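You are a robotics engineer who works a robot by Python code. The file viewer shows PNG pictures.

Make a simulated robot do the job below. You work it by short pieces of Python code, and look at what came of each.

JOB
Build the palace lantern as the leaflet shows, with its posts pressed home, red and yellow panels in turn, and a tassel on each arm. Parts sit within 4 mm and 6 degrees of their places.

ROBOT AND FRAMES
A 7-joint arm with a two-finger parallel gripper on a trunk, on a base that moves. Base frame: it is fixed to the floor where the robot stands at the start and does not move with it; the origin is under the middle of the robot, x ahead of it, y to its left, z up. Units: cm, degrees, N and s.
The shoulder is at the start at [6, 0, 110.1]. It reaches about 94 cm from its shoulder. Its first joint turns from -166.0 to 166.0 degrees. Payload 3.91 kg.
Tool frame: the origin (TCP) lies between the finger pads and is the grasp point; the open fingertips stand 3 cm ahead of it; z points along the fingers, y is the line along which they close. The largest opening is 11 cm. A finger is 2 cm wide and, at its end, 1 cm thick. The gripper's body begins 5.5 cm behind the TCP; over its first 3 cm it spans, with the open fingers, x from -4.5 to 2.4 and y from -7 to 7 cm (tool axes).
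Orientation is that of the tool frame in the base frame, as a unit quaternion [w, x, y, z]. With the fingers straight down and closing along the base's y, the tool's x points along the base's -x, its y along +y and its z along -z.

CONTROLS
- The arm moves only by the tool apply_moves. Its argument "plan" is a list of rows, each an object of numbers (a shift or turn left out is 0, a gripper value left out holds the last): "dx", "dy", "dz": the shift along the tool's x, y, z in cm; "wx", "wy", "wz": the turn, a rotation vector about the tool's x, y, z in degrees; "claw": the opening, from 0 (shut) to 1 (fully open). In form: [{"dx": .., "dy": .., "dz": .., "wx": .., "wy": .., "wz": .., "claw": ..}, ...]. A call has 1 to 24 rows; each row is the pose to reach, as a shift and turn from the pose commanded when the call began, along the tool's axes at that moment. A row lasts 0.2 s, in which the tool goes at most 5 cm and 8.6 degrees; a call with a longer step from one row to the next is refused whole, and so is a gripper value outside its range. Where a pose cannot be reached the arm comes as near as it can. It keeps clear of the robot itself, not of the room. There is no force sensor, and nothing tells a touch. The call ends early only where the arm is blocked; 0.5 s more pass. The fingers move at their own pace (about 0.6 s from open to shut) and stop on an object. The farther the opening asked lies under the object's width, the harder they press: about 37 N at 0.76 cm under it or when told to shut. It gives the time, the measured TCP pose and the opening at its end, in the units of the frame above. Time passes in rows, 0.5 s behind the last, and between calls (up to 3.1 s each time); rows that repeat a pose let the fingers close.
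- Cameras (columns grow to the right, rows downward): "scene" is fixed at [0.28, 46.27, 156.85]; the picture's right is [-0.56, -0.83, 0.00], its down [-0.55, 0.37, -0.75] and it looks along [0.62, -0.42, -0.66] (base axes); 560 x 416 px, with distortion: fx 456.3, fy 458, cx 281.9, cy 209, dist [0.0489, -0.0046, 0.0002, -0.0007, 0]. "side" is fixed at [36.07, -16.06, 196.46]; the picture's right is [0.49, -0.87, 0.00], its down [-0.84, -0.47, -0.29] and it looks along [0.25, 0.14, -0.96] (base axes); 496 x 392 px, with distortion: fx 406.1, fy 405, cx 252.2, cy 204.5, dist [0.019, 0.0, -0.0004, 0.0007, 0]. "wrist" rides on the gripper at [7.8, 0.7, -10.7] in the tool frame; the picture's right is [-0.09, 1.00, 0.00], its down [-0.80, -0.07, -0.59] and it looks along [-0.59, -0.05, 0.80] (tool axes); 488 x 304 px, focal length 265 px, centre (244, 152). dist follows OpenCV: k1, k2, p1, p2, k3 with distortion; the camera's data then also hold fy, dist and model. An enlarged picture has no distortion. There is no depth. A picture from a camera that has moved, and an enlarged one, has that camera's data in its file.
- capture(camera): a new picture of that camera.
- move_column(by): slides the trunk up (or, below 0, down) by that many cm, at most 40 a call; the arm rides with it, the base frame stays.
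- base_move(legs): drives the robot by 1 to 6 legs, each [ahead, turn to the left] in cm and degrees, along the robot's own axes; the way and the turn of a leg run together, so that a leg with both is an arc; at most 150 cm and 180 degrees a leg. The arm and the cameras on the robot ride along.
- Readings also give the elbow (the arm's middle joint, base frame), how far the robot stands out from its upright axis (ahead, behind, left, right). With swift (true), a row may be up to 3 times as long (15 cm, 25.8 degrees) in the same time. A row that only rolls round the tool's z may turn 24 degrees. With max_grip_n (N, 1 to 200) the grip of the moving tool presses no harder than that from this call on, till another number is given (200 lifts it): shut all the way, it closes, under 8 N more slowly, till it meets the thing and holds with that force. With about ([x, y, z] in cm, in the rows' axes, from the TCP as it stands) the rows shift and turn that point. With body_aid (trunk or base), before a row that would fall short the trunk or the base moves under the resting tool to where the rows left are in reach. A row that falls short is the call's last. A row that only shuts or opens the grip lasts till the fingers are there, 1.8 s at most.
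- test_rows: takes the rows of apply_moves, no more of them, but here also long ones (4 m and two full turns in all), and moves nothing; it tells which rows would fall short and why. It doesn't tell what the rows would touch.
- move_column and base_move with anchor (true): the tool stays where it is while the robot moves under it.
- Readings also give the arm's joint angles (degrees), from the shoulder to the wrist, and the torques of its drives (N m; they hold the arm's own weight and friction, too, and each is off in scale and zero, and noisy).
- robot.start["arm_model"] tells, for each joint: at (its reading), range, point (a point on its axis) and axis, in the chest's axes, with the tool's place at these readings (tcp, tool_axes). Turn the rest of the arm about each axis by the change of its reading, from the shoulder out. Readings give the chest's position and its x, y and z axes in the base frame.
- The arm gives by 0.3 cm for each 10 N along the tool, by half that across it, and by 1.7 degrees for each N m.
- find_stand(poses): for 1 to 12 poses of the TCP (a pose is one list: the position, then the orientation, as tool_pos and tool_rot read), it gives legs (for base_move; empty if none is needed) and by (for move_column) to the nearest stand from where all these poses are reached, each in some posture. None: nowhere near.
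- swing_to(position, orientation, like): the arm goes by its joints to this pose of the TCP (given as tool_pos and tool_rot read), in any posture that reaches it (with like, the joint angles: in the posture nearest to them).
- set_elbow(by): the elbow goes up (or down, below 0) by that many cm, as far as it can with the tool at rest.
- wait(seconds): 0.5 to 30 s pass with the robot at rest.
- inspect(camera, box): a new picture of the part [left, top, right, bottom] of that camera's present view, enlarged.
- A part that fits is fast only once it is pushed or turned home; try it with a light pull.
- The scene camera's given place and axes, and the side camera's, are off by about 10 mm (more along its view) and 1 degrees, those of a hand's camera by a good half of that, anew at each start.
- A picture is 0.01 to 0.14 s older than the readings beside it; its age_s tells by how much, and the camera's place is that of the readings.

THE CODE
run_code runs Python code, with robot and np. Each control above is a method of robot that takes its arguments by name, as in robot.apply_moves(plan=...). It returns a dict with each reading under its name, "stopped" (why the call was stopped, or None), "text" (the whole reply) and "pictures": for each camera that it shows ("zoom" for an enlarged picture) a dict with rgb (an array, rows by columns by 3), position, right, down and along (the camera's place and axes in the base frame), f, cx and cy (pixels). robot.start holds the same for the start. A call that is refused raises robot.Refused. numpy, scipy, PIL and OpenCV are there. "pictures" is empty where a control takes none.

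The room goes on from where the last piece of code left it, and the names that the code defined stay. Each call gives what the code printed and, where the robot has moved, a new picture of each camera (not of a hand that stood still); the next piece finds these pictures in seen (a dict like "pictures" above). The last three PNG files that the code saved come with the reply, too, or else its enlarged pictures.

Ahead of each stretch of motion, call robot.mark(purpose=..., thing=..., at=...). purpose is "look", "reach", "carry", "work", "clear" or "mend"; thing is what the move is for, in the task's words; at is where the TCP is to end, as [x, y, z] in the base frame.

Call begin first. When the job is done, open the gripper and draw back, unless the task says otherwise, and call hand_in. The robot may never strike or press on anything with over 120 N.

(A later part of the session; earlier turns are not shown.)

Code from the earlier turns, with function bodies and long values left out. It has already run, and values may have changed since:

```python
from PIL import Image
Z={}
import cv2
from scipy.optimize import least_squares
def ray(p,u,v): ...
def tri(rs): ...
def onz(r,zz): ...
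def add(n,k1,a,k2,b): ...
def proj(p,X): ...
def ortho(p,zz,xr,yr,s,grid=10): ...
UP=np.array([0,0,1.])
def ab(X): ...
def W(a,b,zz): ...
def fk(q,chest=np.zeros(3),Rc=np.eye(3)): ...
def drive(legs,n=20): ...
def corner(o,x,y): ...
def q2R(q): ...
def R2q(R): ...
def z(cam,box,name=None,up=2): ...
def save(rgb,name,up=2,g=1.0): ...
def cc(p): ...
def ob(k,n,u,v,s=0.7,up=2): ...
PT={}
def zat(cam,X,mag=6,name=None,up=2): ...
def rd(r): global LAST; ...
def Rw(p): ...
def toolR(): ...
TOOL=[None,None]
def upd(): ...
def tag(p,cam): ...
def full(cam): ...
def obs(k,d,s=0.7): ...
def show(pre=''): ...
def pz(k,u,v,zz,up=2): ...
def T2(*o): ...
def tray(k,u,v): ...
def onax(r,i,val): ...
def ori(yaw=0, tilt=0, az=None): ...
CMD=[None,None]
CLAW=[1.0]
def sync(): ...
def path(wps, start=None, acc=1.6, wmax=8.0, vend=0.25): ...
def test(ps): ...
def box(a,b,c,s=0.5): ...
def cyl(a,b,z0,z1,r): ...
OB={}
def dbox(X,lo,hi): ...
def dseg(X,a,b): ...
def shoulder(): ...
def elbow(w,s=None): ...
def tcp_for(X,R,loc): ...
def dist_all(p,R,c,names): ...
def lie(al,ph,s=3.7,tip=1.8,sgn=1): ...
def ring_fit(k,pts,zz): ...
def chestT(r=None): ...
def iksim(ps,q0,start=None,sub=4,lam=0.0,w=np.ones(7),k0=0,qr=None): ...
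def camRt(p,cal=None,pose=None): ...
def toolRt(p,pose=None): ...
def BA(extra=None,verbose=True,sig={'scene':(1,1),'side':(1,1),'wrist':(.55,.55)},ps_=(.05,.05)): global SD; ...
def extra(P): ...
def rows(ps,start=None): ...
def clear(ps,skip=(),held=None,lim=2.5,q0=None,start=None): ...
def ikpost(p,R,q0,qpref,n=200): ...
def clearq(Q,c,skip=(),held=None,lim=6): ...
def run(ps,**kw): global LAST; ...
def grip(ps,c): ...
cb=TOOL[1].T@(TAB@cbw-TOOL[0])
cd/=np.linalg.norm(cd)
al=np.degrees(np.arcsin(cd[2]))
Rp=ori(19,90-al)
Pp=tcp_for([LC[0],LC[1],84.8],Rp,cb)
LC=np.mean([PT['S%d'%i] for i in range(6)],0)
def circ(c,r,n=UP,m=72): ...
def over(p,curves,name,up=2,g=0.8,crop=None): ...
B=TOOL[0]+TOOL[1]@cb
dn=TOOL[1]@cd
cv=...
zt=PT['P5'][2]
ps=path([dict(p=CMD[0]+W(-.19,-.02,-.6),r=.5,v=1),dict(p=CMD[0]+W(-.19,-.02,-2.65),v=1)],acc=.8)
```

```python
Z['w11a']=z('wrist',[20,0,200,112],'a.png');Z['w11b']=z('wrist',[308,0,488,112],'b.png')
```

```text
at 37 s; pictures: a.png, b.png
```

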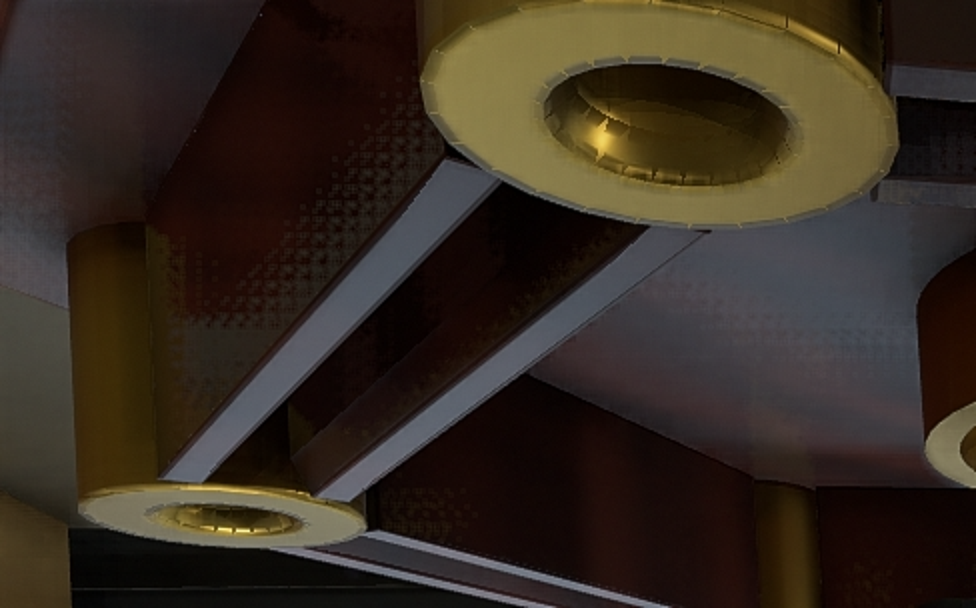

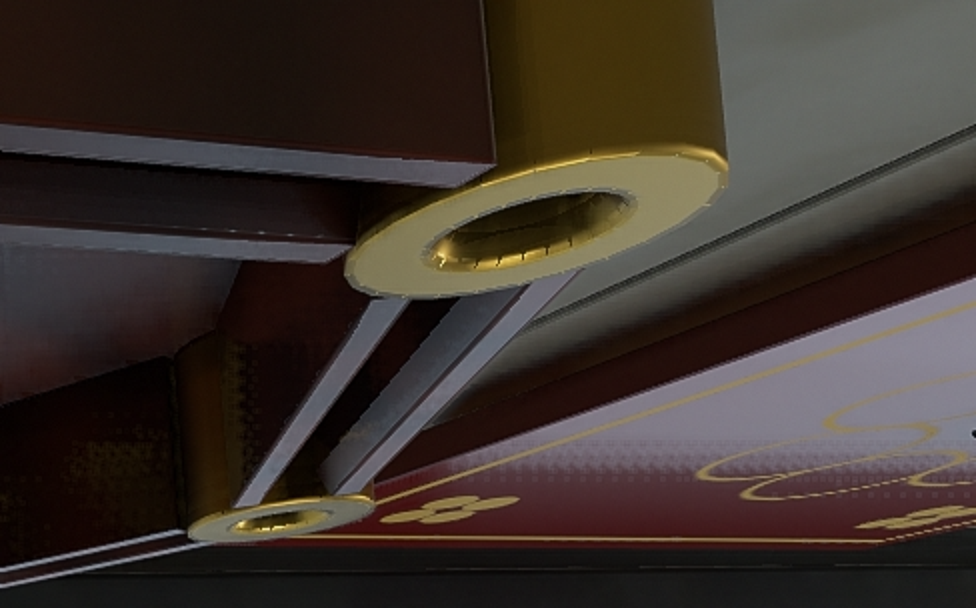

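```python
obs('w11a',dict(S2=(668,126),S1=(229,519)),1.5);obs('w11b',dict(S3=(527,232),S4=(283,520)),1.5);obs('w11',dict(S0=(180,426)),1)
obs('s11',dict(S0=(484,185)),.7)
_BA=BA
def BA(extra,verbose=True): _BA(extra,verbose,ps_=(.07,.06))
BA(extra);show('S');LC=np.mean([PT['S%d'%i] for i in range(6)],0)
zs=LC[2]
for zz in(zs-.1,zs-.2,zs-.3):
    pts=[pz('w11a',*uv,zz) for uv in[(448,160),(502,180),(645,229),(709,231),(162,479),(205,481),(313,494),(353,497)]]
    u=ab(PT['S1']-PT['S2']);u/=np.linalg.norm(u);n=np.array([-u[1],u[0],0])
    print(zz,[round(float((p-ab(PT['S2']))@n),2) for p in pts],[round(float((p-ab(PT['S2']))@u),2) for p in pts])
print(ring_fit('w11a',[(543,105),(792,140),(640,60),(700,187),(600,170),(745,88)],zs),ring_fit('w11a',[(421,80),(898,140),(700,227),(560,200),(830,50)],zs))
OB['base']=cyl(*ab(LC)[:2],80,84.6,9.6);OB['candle']=np.r_[cyl(*ab(LC)[:2],82,89,1.8),cyl(*ab(LC)[:2],89,91.8,.5)]
for i in range(6): OB['P%d'%i]=np.r_[cyl(*ab(PT['P%d'%i])[:2],82,96.8,.9),cyl(*ab(PT['P%d'%i])[:2],96.8,98.7,.35)]
RV=ori(45,0)
def ppos(i,dz): return np.r_[PT['P%d'%i][:2],96.1+dz]
ps=[(CMD[0].copy(),CMD[1].copy(),.5)]
CL=CLAW[0];CLAW[0]=.5
ps+=path([dict(p=CMD[0]-5.5*CMD[1][:,2]+UP*1.5,r=3,v=3.5),dict(p=W(69,6,101),R=ori(21,22),r=6),dict(p=ppos(0,9)+W(5,0,0),R=ori(40,3,22),r=4,c=.28),dict(p=ppos(0,6.6),R=RV,v=3)])
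CLAW[0]=CL
Q=clear(ps)
```

```text
scene [-0.407 -0.476 -0.463 -0.28  -0.114  0.535] +- [0.15  0.136 0.097 0.076 0.087 0.052]
side [0.472 0.166 0.268 0.023 0.146 0.178] +- [0.189 0.216 0.128 0.112 0.09  0.065]
wrist [ 0.383 -0.094 -0.131  0.035  0.252 -0.026] +- [0.02  0.056 0.055 0.095 0.087 0.069]
rms 0.4196831141326135 [('w1t', 'T4', [3.2, 1.4])]
{0.0: [0.04, -0.0, 0.03, 0.01, 0.01, -0.0], 4.9: [-0.06, -0.04, -0.0, -0.01, -0.02, -0.0], 7.8: [-0.0, 0.01, -0.0, 0.0, 0.0, 0.0], 15.8: [-0.08, -0.0, -0.07, -0.0, 0.01, 0.01], 30.3: [-0.01, 0.01, -0.01, -0.0, 0.0, -0.0], 32.7: [0.06, 0.01, 0.05, -0.0, 0.0, -0.0], 36.2: [0.07, 0.07, 0.06, 0.01, -0.0, -0.0], 37.5: [-0.02, -0.04, -0.05, 0.0, -0.0, -0.0]}
S0 [89.462  3.063 84.586] [0.063 0.06  0.069]
S1 [82.085 -1.142 84.585] [0.059 0.053 0.068]
S2 [74.749  3.141 84.574] [0.054 0.051 0.068]
S3 [74.791 11.628 84.581] [0.053 0.057 0.069]
S4 [82.166 15.843 84.577] [0.057 0.063 0.069]
S5 [89.505 11.558 84.585] [0.062 0.065 0.07 ]
S6 [82.126  7.344 83.75 ] [0.057 0.057 0.075]
84.48133279462284 [-0.59, -0.32, 0.47, 0.75, -0.58, -0.31, 0.47, 0.76] [1.12, 1.16, 1.26, 1.08, 7.82, 7.72, 7.71, 7.65]
84.38133279462284 [-0.53, -0.25, 0.57, 0.86, -0.51, -0.23, 0.57, 0.86] [1.31, 1.36, 1.46, 1.27, 8.19, 8.09, 8.09, 8.02]
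84.28133279462284 [-0.46, -0.17, 0.66, 0.96, -0.44, -0.16, 0.66, 0.97] [1.51, 1.56, 1.67, 1.47, 8.57, 8.46, 8.46, 8.39]
(array([74.77 ,  3.143,  0.563]), array([-0.019, -0.005,  0.022,  0.004,  0.008, -0.01 ])) (array([74.746,  3.164,  1.036]), array([ 0.006, -0.001,  0.01 , -0.012, -0.002]))
14 rows, reach 39.4..44.7 {('base', 'fing'): (1.12, 0), ('candle', 'fing'): (0.92, 0), ('P0', 'fing'): (1.51, 12), ('P3', 'fing'): (1.92, 12), ('P1', 'fing'): (1.93, 13)}
  q end [-51.  11.  -9. 126.   3.  42.  -6.] min [-51.  11. -14. 117.   2. -36.  -6.] max [-25.  47.  -1. 127.  10.  44.  -1.] maxstep [ 6.  7.  6.  4.  3. 14.  2.] elbow [ 33.  -7. 146.]
at 37 s; pictures: none, as the robot has not moved
```

```python
robot.mark(purpose='reach',thing='post 1',at=ppos(0,0).tolist())
r=run(ps)
Z['w12']=z('wrist',[130,30,370,180],'a.png')
Z['s12']=zat('scene',LC+UP*2,6,'b.png')
Z['d12']=zat('side',LC+UP*2,6,'c.png')
```

```text
t 40.9 tcp [ 53.31   9.68 102.58] (rd [ 53.26   9.6  102.61] ) open 3.02 err [ 0.12 -0.07 -0.12] rot [-0.14 -0.09 -0.3 ] 
   q [-51.2, 11.3, -9.2, 126.6, 2.6, 42.3, -5.5] tq [-0.46, -11.28, -0.97, -7.06, 0.17, 0.05, 0.06] chest z 109.92
at 41 s; pictures: scene, wrist, side, a.png, b.png, c.png
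```

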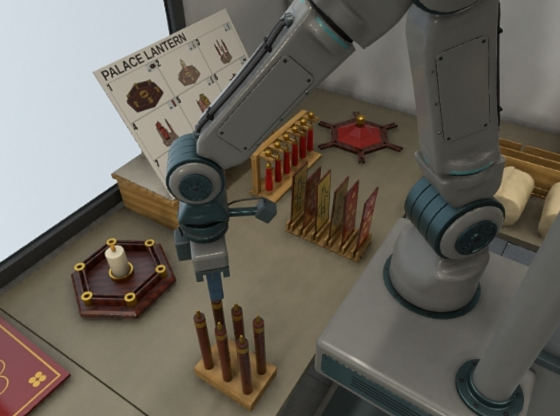

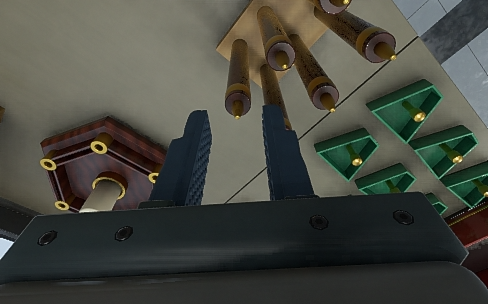

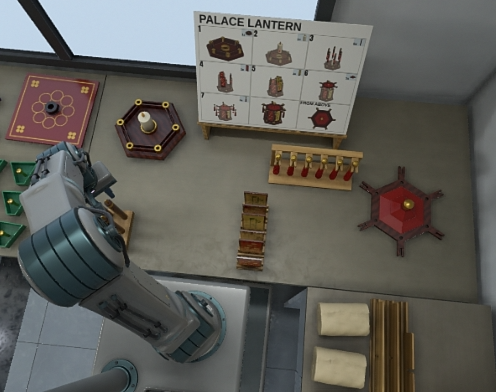

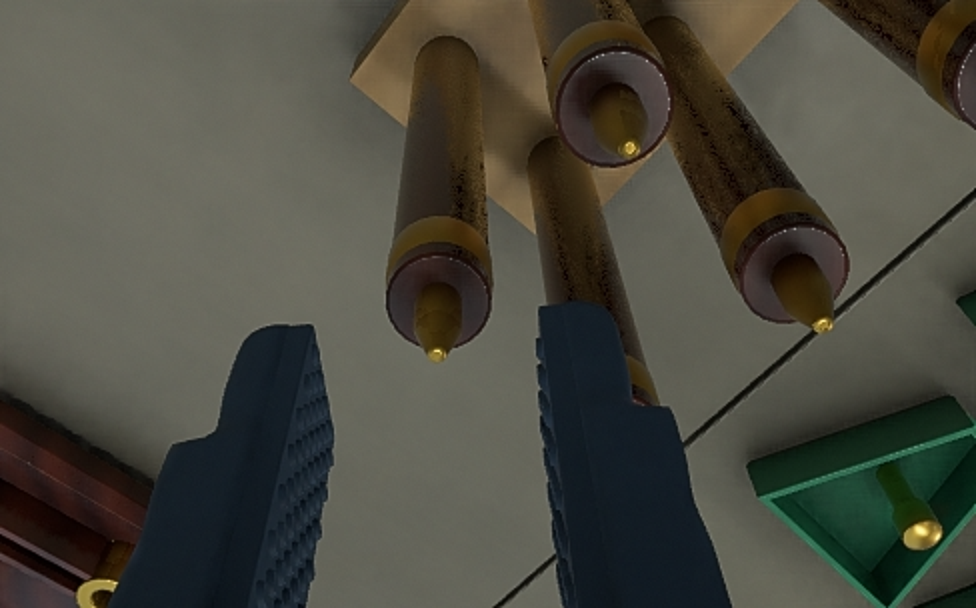

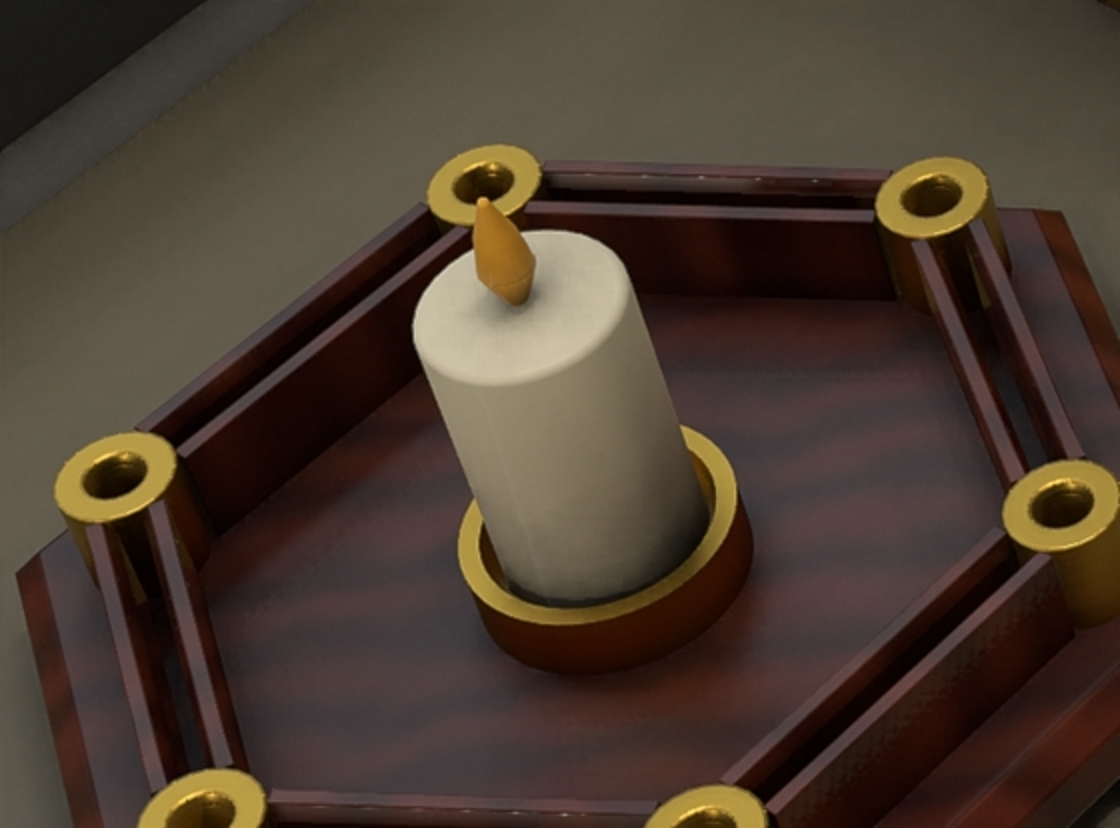

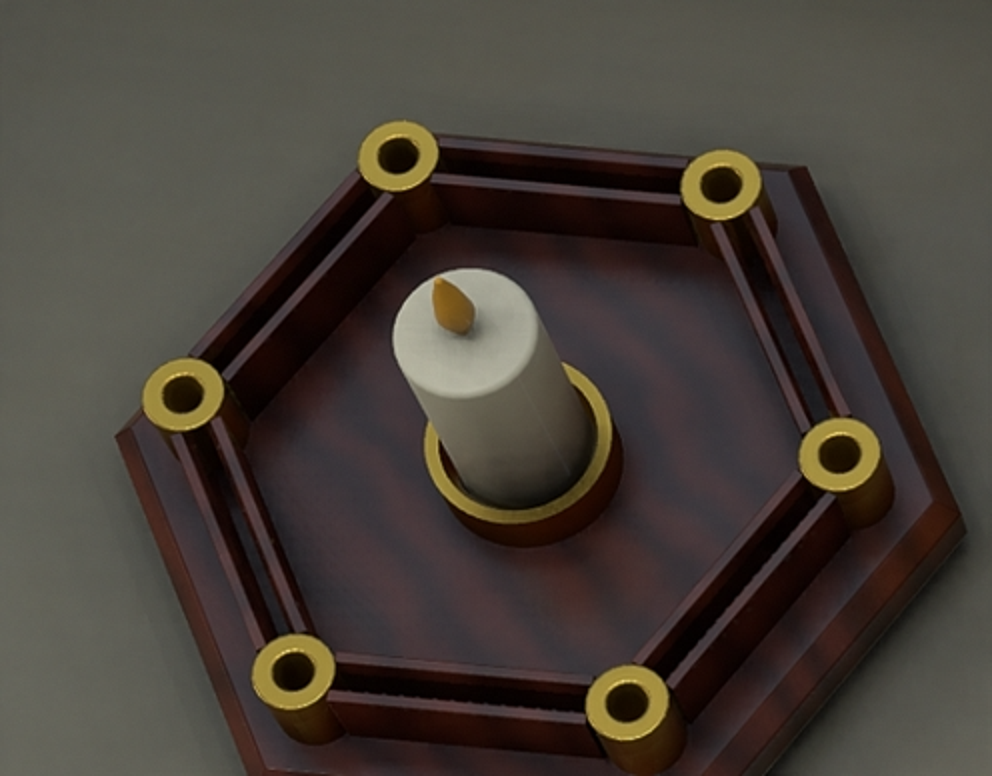

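```python
Z['w12b']=z('wrist',[270,0,430,100],'a.png');Z['w12c']=z('wrist',[25,115,185,215],'b.png')
obs('w12',dict(P0=(436,355),P1=(629,148),P4=(822,325)),0.8)
obs('s12',dict(S1=(932,196)));obs('d12',dict(S4=(183,395),S3=(293,672),S2=(627,703)))
print('flame',T2(('s12',482,199),('d12',438,279)),'top',T2(('s12',522,305),('d12',465,331)))
```

```text
flame (array([82.138,  7.301, 91.935]), array([0.001, 0.001])) top (array([82.144,  7.3  , 89.34 ]), array([0.023, 0.023]))
at 41 s; pictures: a.png, b.png
```

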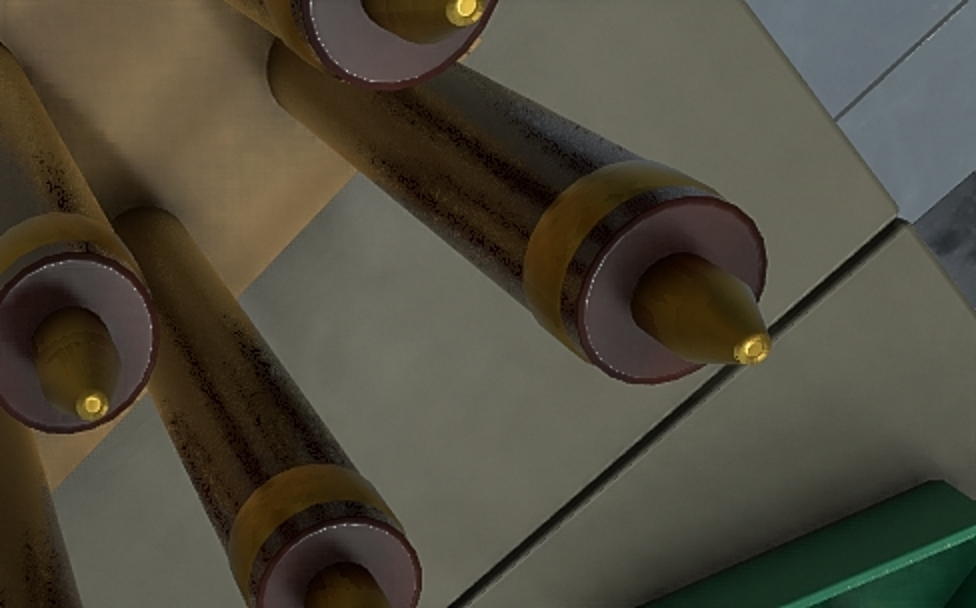

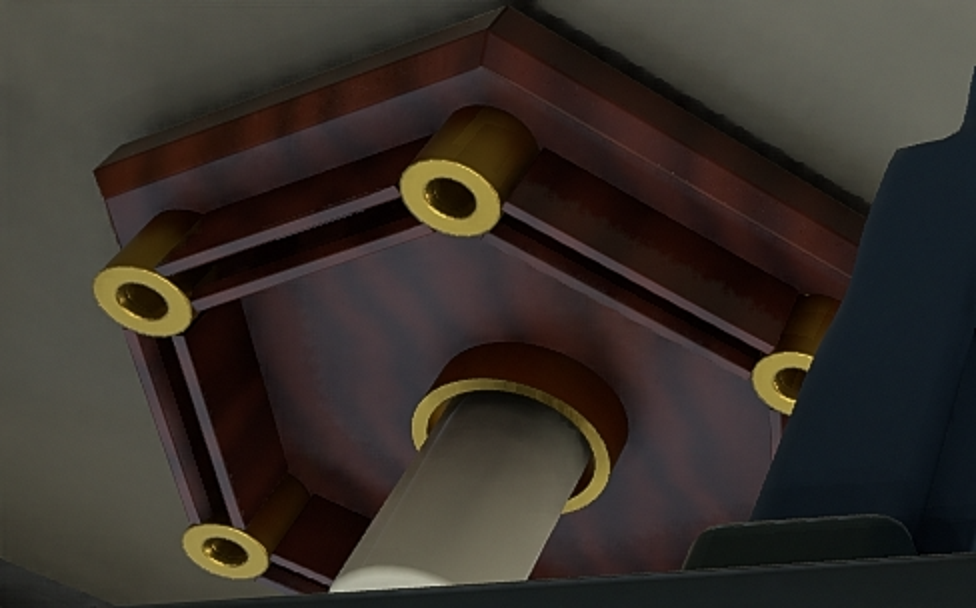

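```python
obs('w12b',dict(P5=(752,348)),1);obs('w12c',dict(S2=(450,198),S1=(142,300),S0=(225,551)),1)
BA(extra);show('S');show('P');show('fl');show('ct');LC=np.mean([PT['S%d'%i] for i in range(6)],0)
cv=[(circ(np.r_[LC[:2],zz],2.43),i) for i,zz in enumerate((83.8,82.6,82.3))]
a=over('s12',cv,None,crop=(400,400,800,720));b=over('w12c',cv,None,crop=(320,280,720,600));save(np.hstack([a,b]),'a.png',1.4)
# tilt of posts in the rack
for i,uv in((0,(439,301)),(1,(613,106)),(4,(792,273))): print(i,pz('w12',*uv,96.75)-ab(PT['P%d'%i]))
cv=[]
for i in range(6): cv+=[circ(np.r_[PT['P%d'%i][:2],82.3],.9),(circ(np.r_[PT['P%d'%i][:2],96.72],.9),1)]
over('sc_posts',cv,'b.png');
```

```text
scene [-0.541 -0.479 -0.445 -0.291 -0.046  0.543] +- [0.13  0.125 0.093 0.07  0.074 0.051]
side [ 0.484  0.062  0.299 -0.031  0.131  0.226] +- [0.174 0.196 0.12  0.099 0.082 0.06 ]
wrist [ 0.388 -0.1   -0.134  0.079  0.247 -0.001] +- [0.019 0.055 0.052 0.088 0.071 0.063]
rms 0.41793033244777955 [('w1t', 'T4', [3.3, 1.4])]
{4.9: [-0.05, -0.02, -0.01, -0.01, -0.02, -0.02], 7.8: [-0.0, 0.01, -0.0, 0.0, 0.0, 0.0], 15.8: [-0.06, -0.01, -0.07, -0.0, 0.01, 0.01], 30.3: [0.01, 0.03, -0.01, -0.0, 0.0, -0.0], 32.7: [0.07, 0.03, 0.04, -0.0, 0.01, -0.0], 36.2: [0.09, 0.06, 0.06, 0.01, -0.0, -0.0], 37.5: [0.0, -0.04, -0.06, 0.0, -0.01, -0.01], 40.9: [-0.14, -0.07, 0.01, -0.0, 0.01, 0.01]}
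S0 [89.471  3.052 84.565] [0.062 0.055 0.066]
S1 [82.094 -1.147 84.568] [0.057 0.049 0.066]
S2 [74.762  3.142 84.559] [0.052 0.048 0.066]
S3 [74.809 11.628 84.566] [0.052 0.053 0.066]
S4 [82.185 15.837 84.559] [0.056 0.06  0.066]
S5 [89.52  11.546 84.565] [0.061 0.061 0.067]
S6 [82.14   7.339 83.732] [0.056 0.054 0.073]
P0 [53.234  9.772 98.649] [0.052 0.052 0.072]
P1 [49.036  9.801 98.645] [0.051 0.053 0.073]
P2 [44.842  9.81  98.644] [0.052 0.056 0.073]
P3 [53.245 13.955 98.65 ] [0.054 0.056 0.072]
P4 [49.07  13.971 98.649] [0.052 0.056 0.072]
P5 [44.883 14.009 98.645] [0.052 0.057 0.073]
flame [ 92.637 -62.866  89.314] [0.141 0.067 0.105]
ctop [ 92.636 -62.869  86.637] [0.141 0.067 0.116]
0 [ 0.004  0.034 -1.899]
1 [-0.    -0.007 -1.895]
4 [ 0.01   0.034 -1.899]
at 41 s; pictures: a.png, b.png
```

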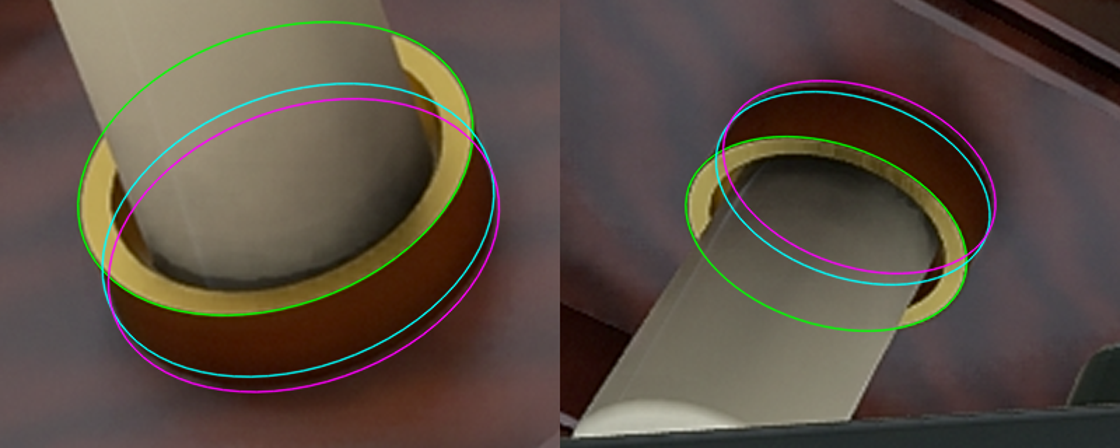

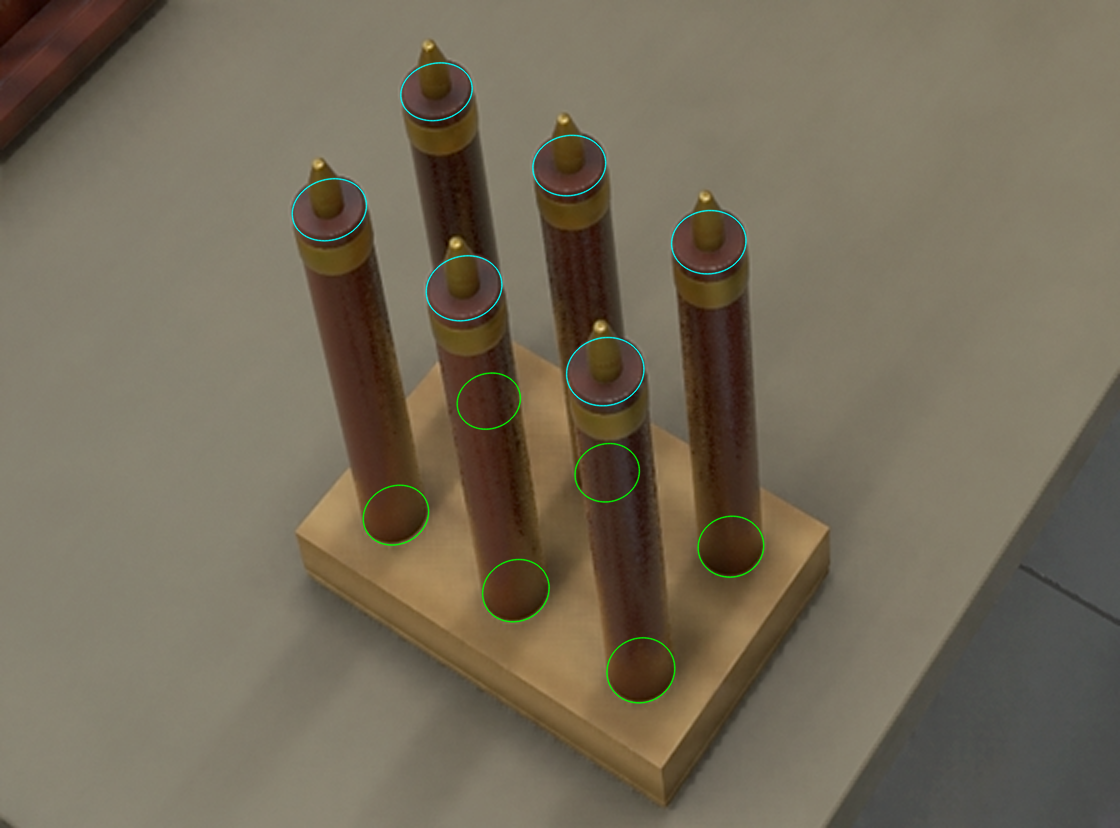

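```python
BIAS=W(.03,.06,.04)
def spos(i,gap): return np.r_[PT['S%d'%i][:2],96.1+(LC[2]-82.35)+gap]
ps=grip(path([dict(p=ppos(0,0)+BIAS,R=RV,v=2.5)]),0.0)
Q=clear(ps,lim=1.2)
r=run(ps)
Z['wp0g']=z('wrist',[154,0,334,112],'a.png')
GR=(TOOL[0].copy(),TOOL[1].copy())
heldP=(np.array([0,0,0.]),np.array([0,0,15.]),.9)
def carry_post(i,j,gap=2.8):
    s=spos(j,gap)+BIAS;sa=ab(s);p=ab(CMD[0])
    via={0:(80,1.0),5:(80,13.5),1:(72,0),4:(72,16.5),2:(66,5),3:(66,12.5)}[j]
    wp=[dict(p=CMD[0]+UP*4.2,r=1.2,v=2.2),dict(p=W(p[0]+6,p[1],102.5),r=4),dict(p=W(via[0],via[1],104.5),r=6),dict(p=s+UP*2.5,r=2.5),dict(p=s,v=2)]
    return path(wp,acc=1.3)
ps=carry_post(0,0);Q=clear(ps,skip=('P0',),held=heldP)
```

```text
5 rows, reach 38.2..39.5 {('P0', 'fing'): (0.0, 4), ('P1', 'fing'): (0.94, 2), ('P3', 'fing'): (0.75, 3)}
  q end [-50.  19.  -8. 129.   5.  32.  -8.] min [-51.  12.  -9. 127.   3.  32.  -8.] max [-50.  19.  -8. 129.   5.  41.  -6.] maxstep [0. 3. 0. 1. 1. 4. 1.] elbow [ 36.  -3. 145.]
t 42.6 tcp [53.44  9.8  96.24] (rd [53.31  9.74 96.18] ) open 1.7 err [ 0.17 -0.03  0.1 ] rot [-0.08  0.04 -0.23] 
   q [-49.6, 19.4, -7.7, 129.2, 4.8, 31.7, -7.5] tq [-0.41, -13.79, -1.55, -5.84, 0.09, 0.09, 0.07] chest z 109.92
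14 rows, reach 38.3..68.0 {('P1', 'fing'): (1.46, 0), ('P1', 'held'): (2.47, 0), ('P3', 'fing'): (1.27, 0), ('P3', 'held'): (2.3, 0), ('base', 'held'): (1.33, 13)}
  q end [-22.  53. -11.  57.   9.  71. -34.] min [-50.  15. -12.  56.   3.  33. -34.] max [-22.  53.  -8. 129.   9.  73.  -7.] maxstep [ 4.  7.  1. 12.  1.  5.  5.] elbow [ 56.  -4. 130.]
at 43 s; pictures: scene, wrist, side, a.png
```

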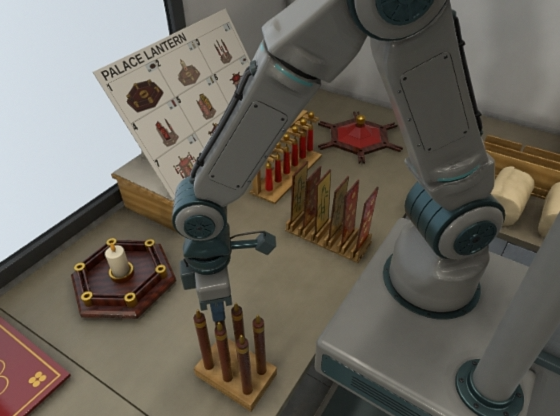

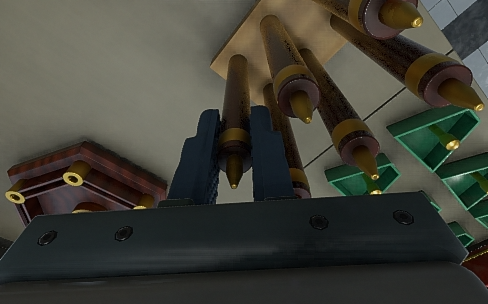

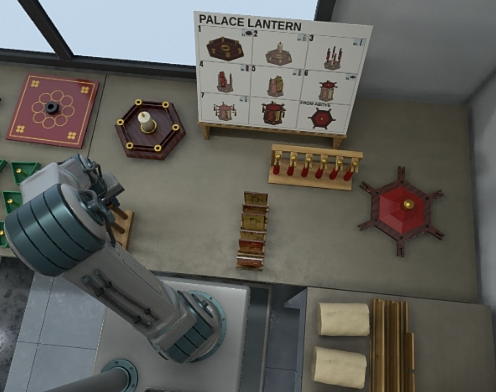

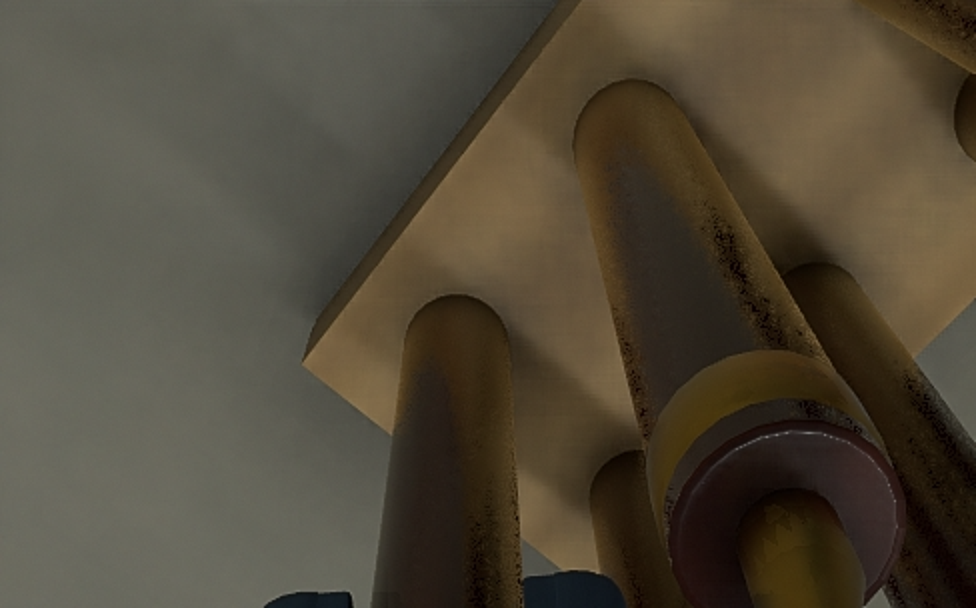

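```python
robot.mark(purpose='carry',thing='post 1',at=spos(0,0).tolist())
r=run(ps);del OB['P0']
Z['wp0']=zat('wrist',PT['S0']+UP*1.5,6,'a.png')
Z['sp0']=zat('scene',PT['S0']+UP*2,6,'b.png')
Z['dp0']=zat('side',PT['S0']+UP*2,6,'c.png')
```

```text
t 45.8 tcp [ 89.58   3.16 100.89] (rd [ 89.58   3.16 101.05] ) open 1.7 err [ 0.08  0.05 -0.26] rot [-0.14  0.06 -0.34] 
   q [-21.8, 53.6, -10.4, 56.4, 8.8, 70.8, -33.1] tq [-0.36, -25.47, -1.68, -8.76, 0.06, 0.13, 0.02] chest z 110.16
Traceback (most recent call last):
  File "code53", line 4, in <module>
    Z['wp0']=zat('wrist',PT['S0']+UP*1.5,6,'a.png')
             ~~~^^^^^^^^^^^^^^^^^^^^^^^^^^^^^^^^^^^
  File "code14", line 13, in zat
    uv=proj(cc(full(cam)),X).mean(0);w,h=SIZE[cam];bw,bh=w/mag/2,h/mag/2
            ~~^^^^^^^^^^^
  File "code13", line 26, in cc
    R,t=camRt(p);q=dict(p);q.update(position=t,right=R[:,0],down=R[:,1],along=R[:,2]);return q
        ~~~~~^^^
  File "code29", line 6, in camRt
    e=(POSE if pose is None else pose).get(p['t'])
                                           ~^^^^^
KeyError: 't'
at 46 s; pictures: scene, wrist, side
```

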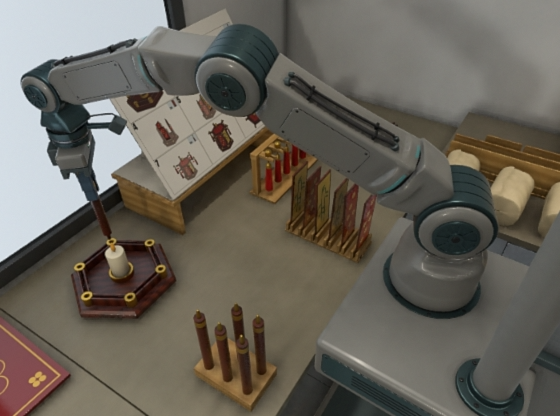

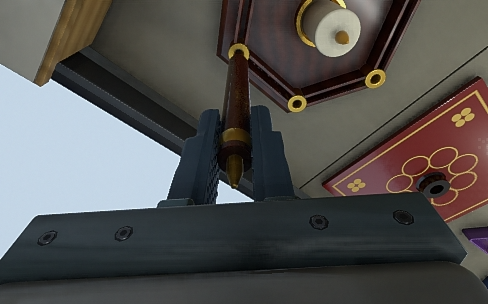

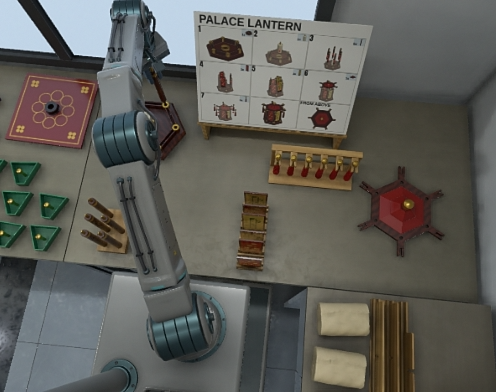

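```python
_full=full
def full(cam): p=_full(cam);p['t']=-1;return p
Z['wp0']=zat('wrist',PT['S0']+UP*1.5,6,'a.png')
Z['sp0']=zat('scene',PT['S0']+UP*2,6,'b.png')
Z['wp0b']=z('wrist',[215,0,415,125],'c.png')
```

```text
at 46 s; pictures: a.png, b.png, c.png
```

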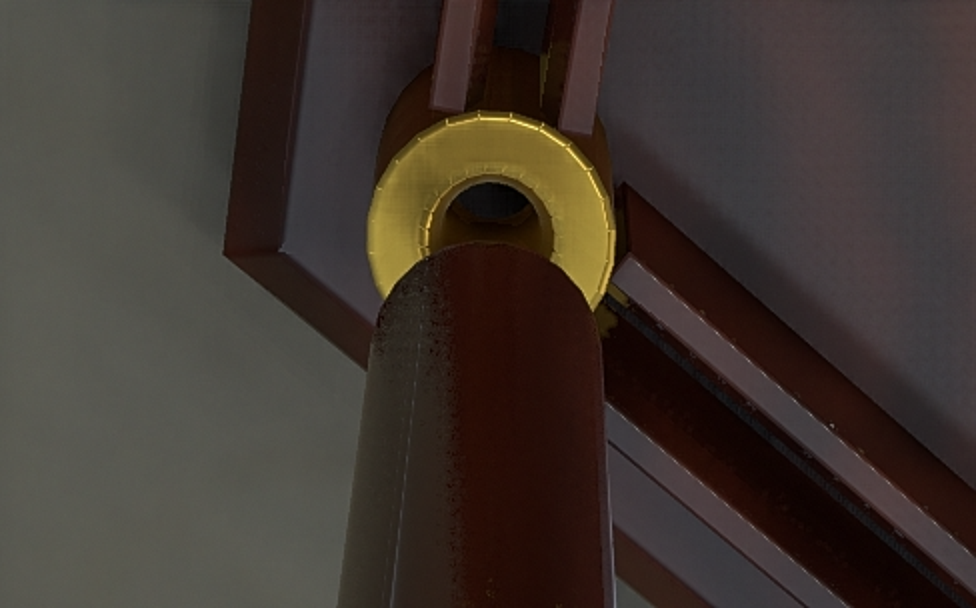

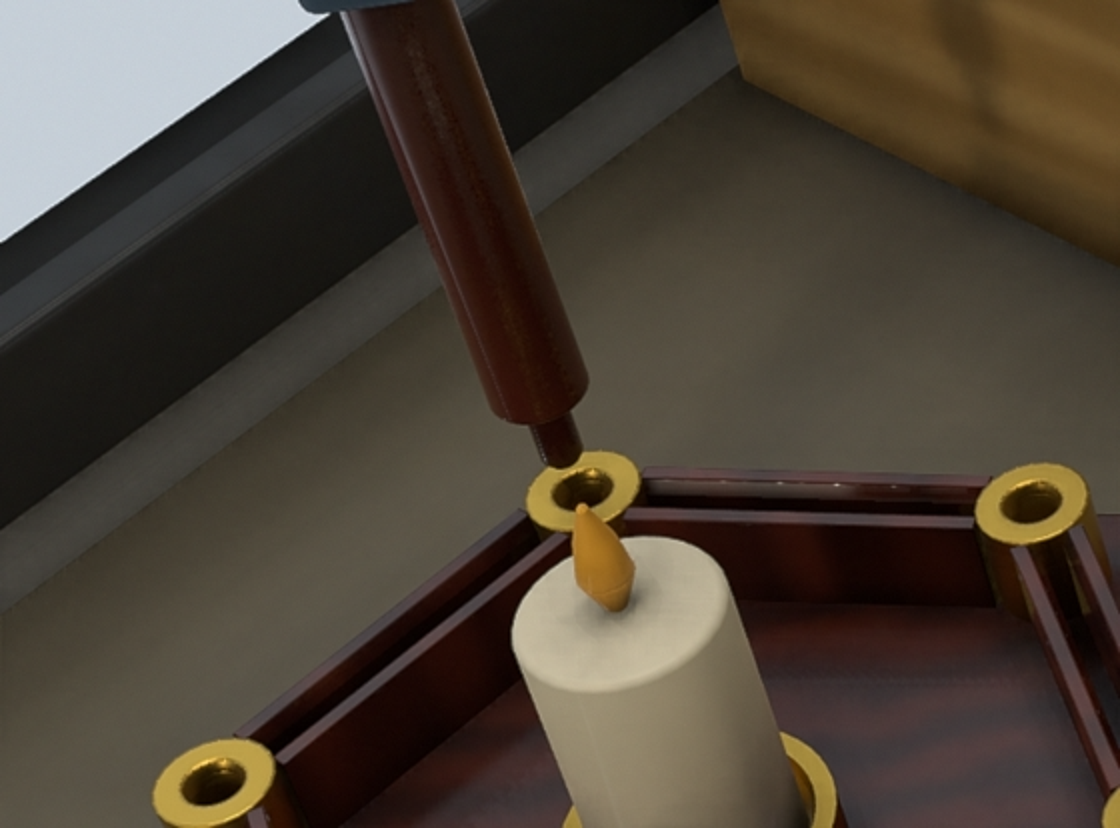

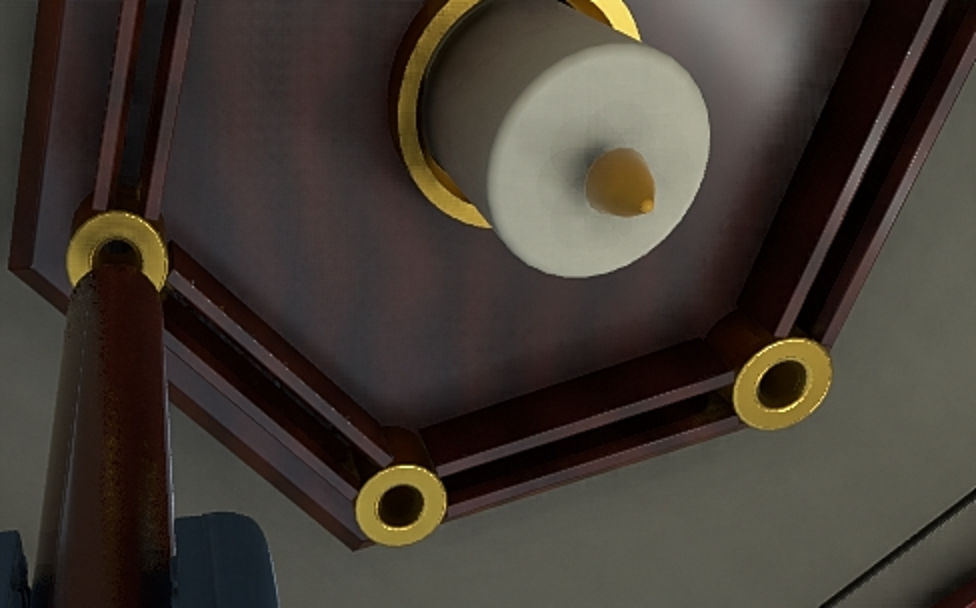

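```python
from scipy.ndimage import map_coordinates,gaussian_filter
def prep(p):
    if 'lin' not in p: p['lin']=gaussian_filter(np.sqrt(p['rgb'].astype('f4')+4),(0.7,0.7,0))
    return p['lin']
def snap(p,uv,nrm,sr):
    im=prep(p);t=np.arange(-sr-1,sr+1.01,.25)
    P=uv[:,None,:]+t[None,:,None]*nrm[:,None,:];tg=np.c_[-nrm[:,1],nrm[:,0]]
    v=0
    for o in(-1,0,1):
        Q=P+o*tg[:,None,:]
        v=v+np.stack([map_coordinates(im[...,c],[Q[...,1]-.5,Q[...,0]-.5],order=1,mode='nearest') for c in range(3)],-1)/3
    g=np.linalg.norm(v[:,4:]-v[:,:-4],axis=-1);tt=t[2:-2]
    k=(g*np.exp(-.5*(tt/(sr*.9))**2)).argmax(1);k=np.clip(k,1,g.shape[1]-2);i=np.arange(len(k))
    a,b,c=g[i,k-1],g[i,k],g[i,k+1];dl=np.clip(.5*(a-c)/np.minimum(a-2*b+c,-1e-6),-1,1)
    h,w=im.shape[:2];ok=(uv[:,0]>3)&(uv[:,0]<w-3)&(uv[:,1]>3)&(uv[:,1]<h-3)
    return uv+(tt[k]+.25*dl)[:,None]*nrm,np.where(ok,np.clip(b/.8,0,1),0)
def efit(model,x0,srs=(8,5,3,2,1.5),prior=None):
    # model(x)-> list of (picture(cc'd, with 'lin'), curve Nx3)
    x=np.array(x0,float)
    for sr in srs:
        tg=[]
        for p,c in model(x):
            uv=proj(p,c);t=np.gradient(uv,axis=0);t/=np.linalg.norm(t,axis=1)[:,None]+1e-9;n=np.c_[-t[:,1],t[:,0]]
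            q,w=snap(p,uv,n,sr);tg.append((q,n,w))
        def res(x):
            r=[((proj(p,c)-q)*n).sum(1)*w for (p,c),(q,n,w) in zip(model(x),tg)]
            if prior is not None: r.append(np.array(prior(x)))
            return np.concatenate(r)
        s=least_squares(res,x,loss='cauchy',f_scale=max(.5,sr/4));x=s.x
    return x,float(np.median(abs(s.fun)))
def CC(k):
    p=Z[k] if isinstance(k,str) else k;prep(p);return cc(p)
def arc(p,c,r,u=UP,a0=-85,a1=85,m=24):
    u=u/np.linalg.norm(u);e=p['position']-c;e=e-u*(e@u);e/=np.linalg.norm(e);f=np.cross(u,e);t=np.radians(np.linspace(a0,a1,m))
    return c+r*(np.outer(np.cos(t),e)+np.outer(np.sin(t),f))
def sil(p,c,u,r,s0,s1,m=16):
    u=u/np.linalg.norm(u);e=p['position']-c;e=e-u*(e@u);d=np.linalg.norm(e);e/=d;f=np.cross(u,e)
    return [c+r*(r/d*e+sg*np.sqrt(1-(r/d)**2)*f)+np.outer(np.linspace(s0,s1,m),u) for sg in(1,-1)]
def shiftp(p,du,dv): q=dict(p);q['cx']=p['cx']+du;q['cy']=p['cy']+dv;return q
def drawfit(items,name,crop=None,up=2):
    ps_=[];out=[]
    for p,c in items:
        if not any(p['rgb'] is q['rgb'] for q in ps_): ps_.append(p)
    for q in ps_:
        im=cv2.resize((255*(q['rgb']/255.)**.7).astype('u1'),None,fx=up,fy=up,interpolation=cv2.INTER_CUBIC);U=[]
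        for p,c in items:
            if p['rgb'] is q['rgb']:
                uv=proj(p,c)*up-.5;U.append(uv)
                for a in uv: cv2.circle(im,tuple(np.round(a*16).astype(int).tolist()),16,(0,255,0),-1,cv2.LINE_AA,4)
        if crop:
            U=np.vstack(U);cx,cy=(U.min(0)+U.max(0))/2;w,h=crop;w=min(w,im.shape[1]);h=min(h,im.shape[0])
            x0=int(np.clip(cx-w/2,0,im.shape[1]-w));y0=int(np.clip(cy-h/2,0,im.shape[0]-h));im=im[y0:y0+h,x0:x0+w]
        out.append(im)
    H=max(i.shape[0] for i in out)
    Image.fromarray(np.hstack([np.pad(i,((0,H-i.shape[0]),(0,4),(0,0))) for i in out])).save(name)
RP=0.88
def postfit(kw,ks,j,B0,name='a.png'):
    pw,pc=CC(kw),CC(ks);S=PT['S%d'%j];adj=[];items=[]
    for p in(pw,pc):
        m=lambda x:[(shiftp(p,*x[:2]),arc(p,S,x[2],UP,-105,105,40))]
        x,e=efit(m,[0,0,1.045],prior=lambda x:[(x[2]-1.045)*100]);adj.append(shiftp(p,*x[:2]));items+=m(x);print('  socket shift',x.round(2),round(e,2))
    pw,pc=adj
    def m(x):
        B=x[:3];u=np.r_[x[3:5],1];out=[]
        for p,L in((pw,6),(pc,6)):
            out+=[(p,arc(p,B,x[5],u,-70,70))]+[(p,c) for c in sil(p,B,u,x[5],.3,L)]
        return out
    x,e=efit(m,np.r_[B0,0,0,RP],srs=(12,8,5,3,2,1.5),prior=lambda x:[(x[5]-RP)*50,x[3]*100,x[4]*100])
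    u=np.r_[x[3:5],1];tip=x[:3]-1.5*u
    print('  shoulder',ab(x[:3]-S).round(3),'tip',ab(tip-S).round(3),'tilt deg',np.degrees(ab(u)[:2]).round(2),'r',x[5].round(3),'res',round(e,2))
    drawfit(items+m(x),name,(420,600))
    return tip-S,u,x[:3]
off,u,B=postfit('wp0','sp0',0,TOOL[0]+TOOL[1]@[0,0,13.8])
```

```text
socket shift [-0.19 -0.19  1.03] 0.46
  socket shift [-0.1   0.67  1.02] 0.13
  shoulder [0.057 0.045 2.669] tip [0.038 0.03  1.169] tilt deg [0.71 0.54] r 0.888 res 0.3
at 46 s; pictures: a.png
```

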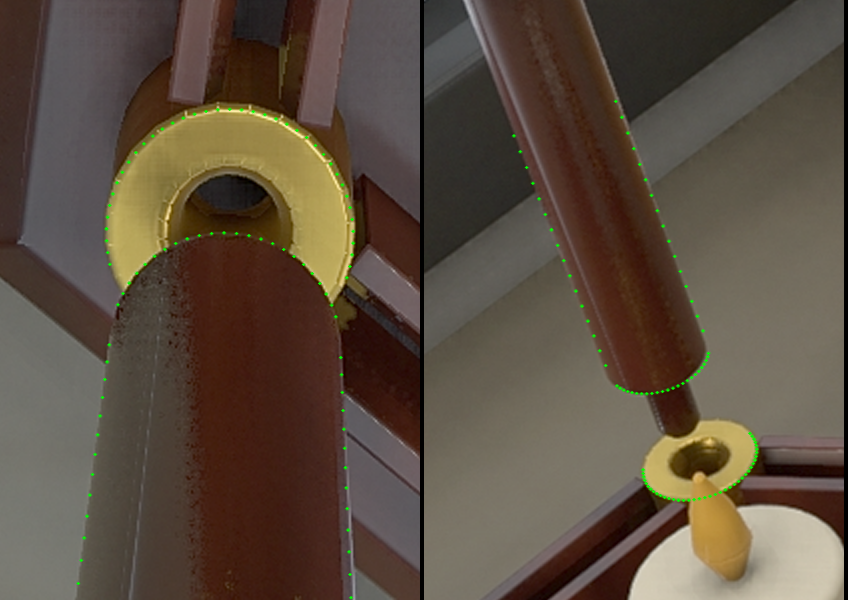

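```python
robot.mark(purpose='work',thing='post 1',at=(CMD[0]-UP*2.7).tolist())
c0_=CMD[0].copy();d=np.r_[-off[:2],0]
ps=path([dict(p=c0_+d-UP*1.0,v=1,r=.4),dict(p=c0_+d-UP*3.1,v=.6)],acc=.6)
r=run(ps)
Z['wp0i']=zat('wrist',PT['S0']+UP*1.5,6)
Z['sp0i']=zat('scene',PT['S0']+UP*2,6,'b.png')
o2,u2,B2=postfit('wp0i','sp0i',0,PT['S0']+UP*.2)
```

```text
t 47.2 tcp [89.41  3.15 98.42] (rd [89.42  3.11 98.28] ) open 1.7 err [-0.05  0.07  0.36] rot [-0.06 -0.01 -0.25] 
   q [-22.5, 55.0, -11.9, 58.6, 10.6, 67.4, -34.2] tq [-0.04, -22.51, -2.01, -6.01, -0.03, -0.05, 0.04] chest z 110.16
  socket shift [6.32 3.82 1.04] 0.55
  socket shift [ 0.09 -0.77  0.89] 0.13
  shoulder [-0.031 -0.02   0.01 ] tip [-0.04  -0.032 -1.49 ] tilt deg [0.34 0.49] r 0.899 res 0.24
at 47 s; pictures: scene, wrist, side, b.png, a.png
```

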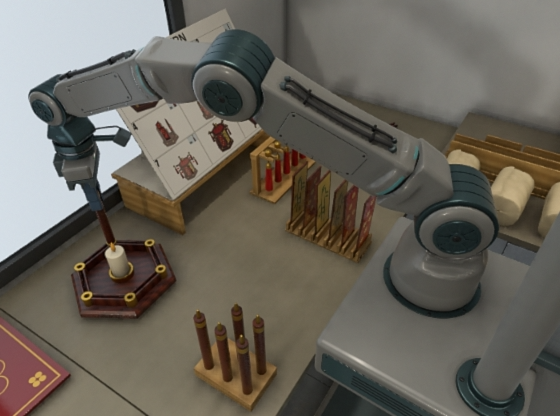

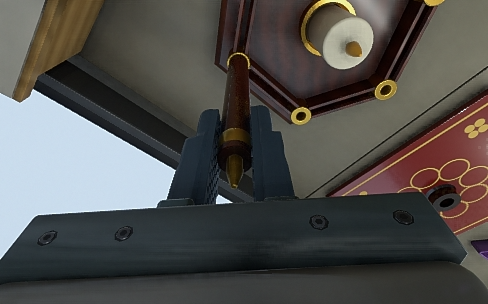

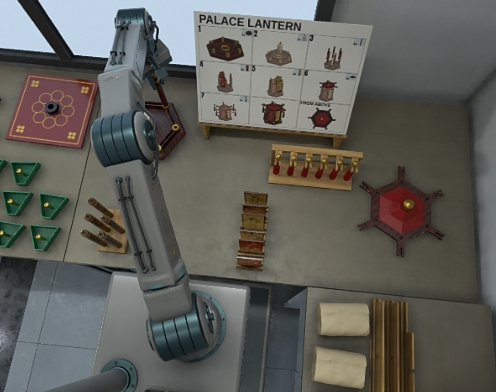

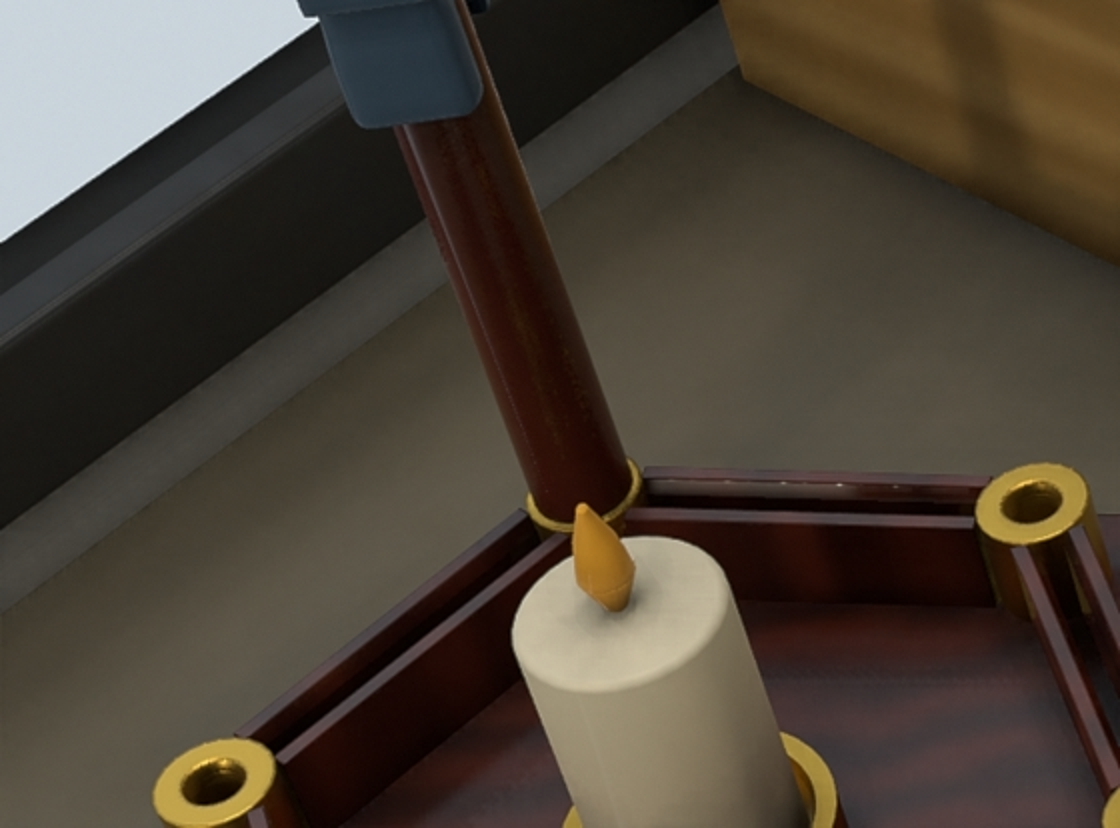

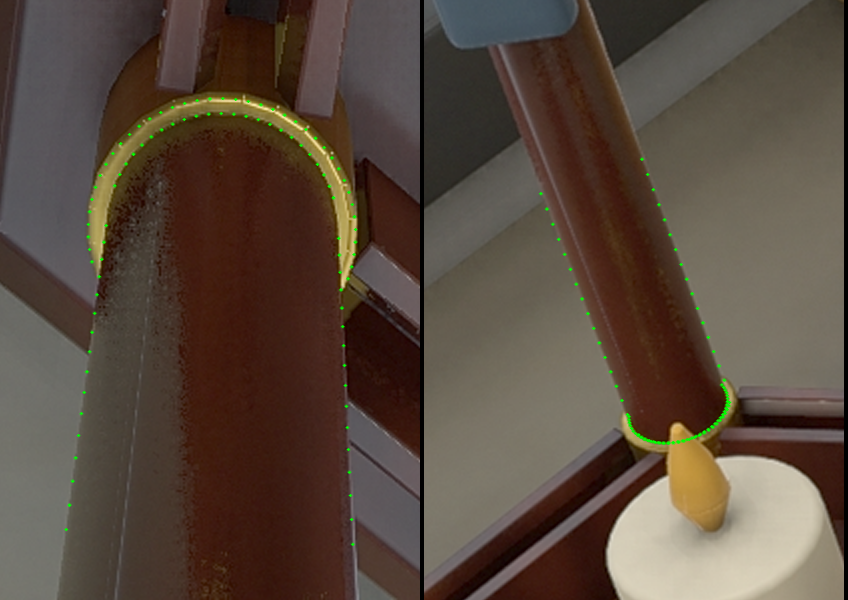

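```python
r=run(path([dict(p=CMD[0]-UP*.6,v=.4)],acc=.5))
Z['sp0p']=zat('scene',PT['S0']+UP*2,6)
Z['wp0p']=zat('wrist',PT['S0']+UP*1.5,6)
def strip(keys,X,name,w=110,h=110,up=4):
    out=[]
    for k in keys:
        p=Z[k] if isinstance(k,str) else k;u,v=proj(cc(p),X)[0]
        M=np.array([[up,0,-(u-.5-w/2)*up],[0,up,-(v-.5-h/2)*up]],'f4')
        im=cv2.warpAffine((255*(p['rgb']/255.)**.7).astype('u1'),M,(w*up,h*up),flags=cv2.INTER_CUBIC);out.append(np.pad(im,((0,0),(0,4),(0,0))))
    im=np.hstack(out)
    if name: Image.fromarray(im).save(name)
    return im
strip(['sp0i','sp0p'],PT['S0'],'a.png');
print(np.abs(Z['sp0i']['rgb'].astype(int)-Z['sp0p']['rgb'])[220:280,250:330].mean())
```

```text
t 47.8 tcp [89.4   3.14 98.42] (rd [89.41  3.09 98.28] ) open 1.7 err [-0.06  0.06  0.97] rot [-0.02 -0.11 -0.23] 
   q [-22.4, 55.1, -11.8, 58.5, 10.5, 67.3, -34.2] tq [0.65, -13.26, -2.17, -2.17, -0.46, 0.26, 0.04] chest z 110.13
1.0269444444444444
at 48 s; pictures: scene, wrist, side, a.png
```

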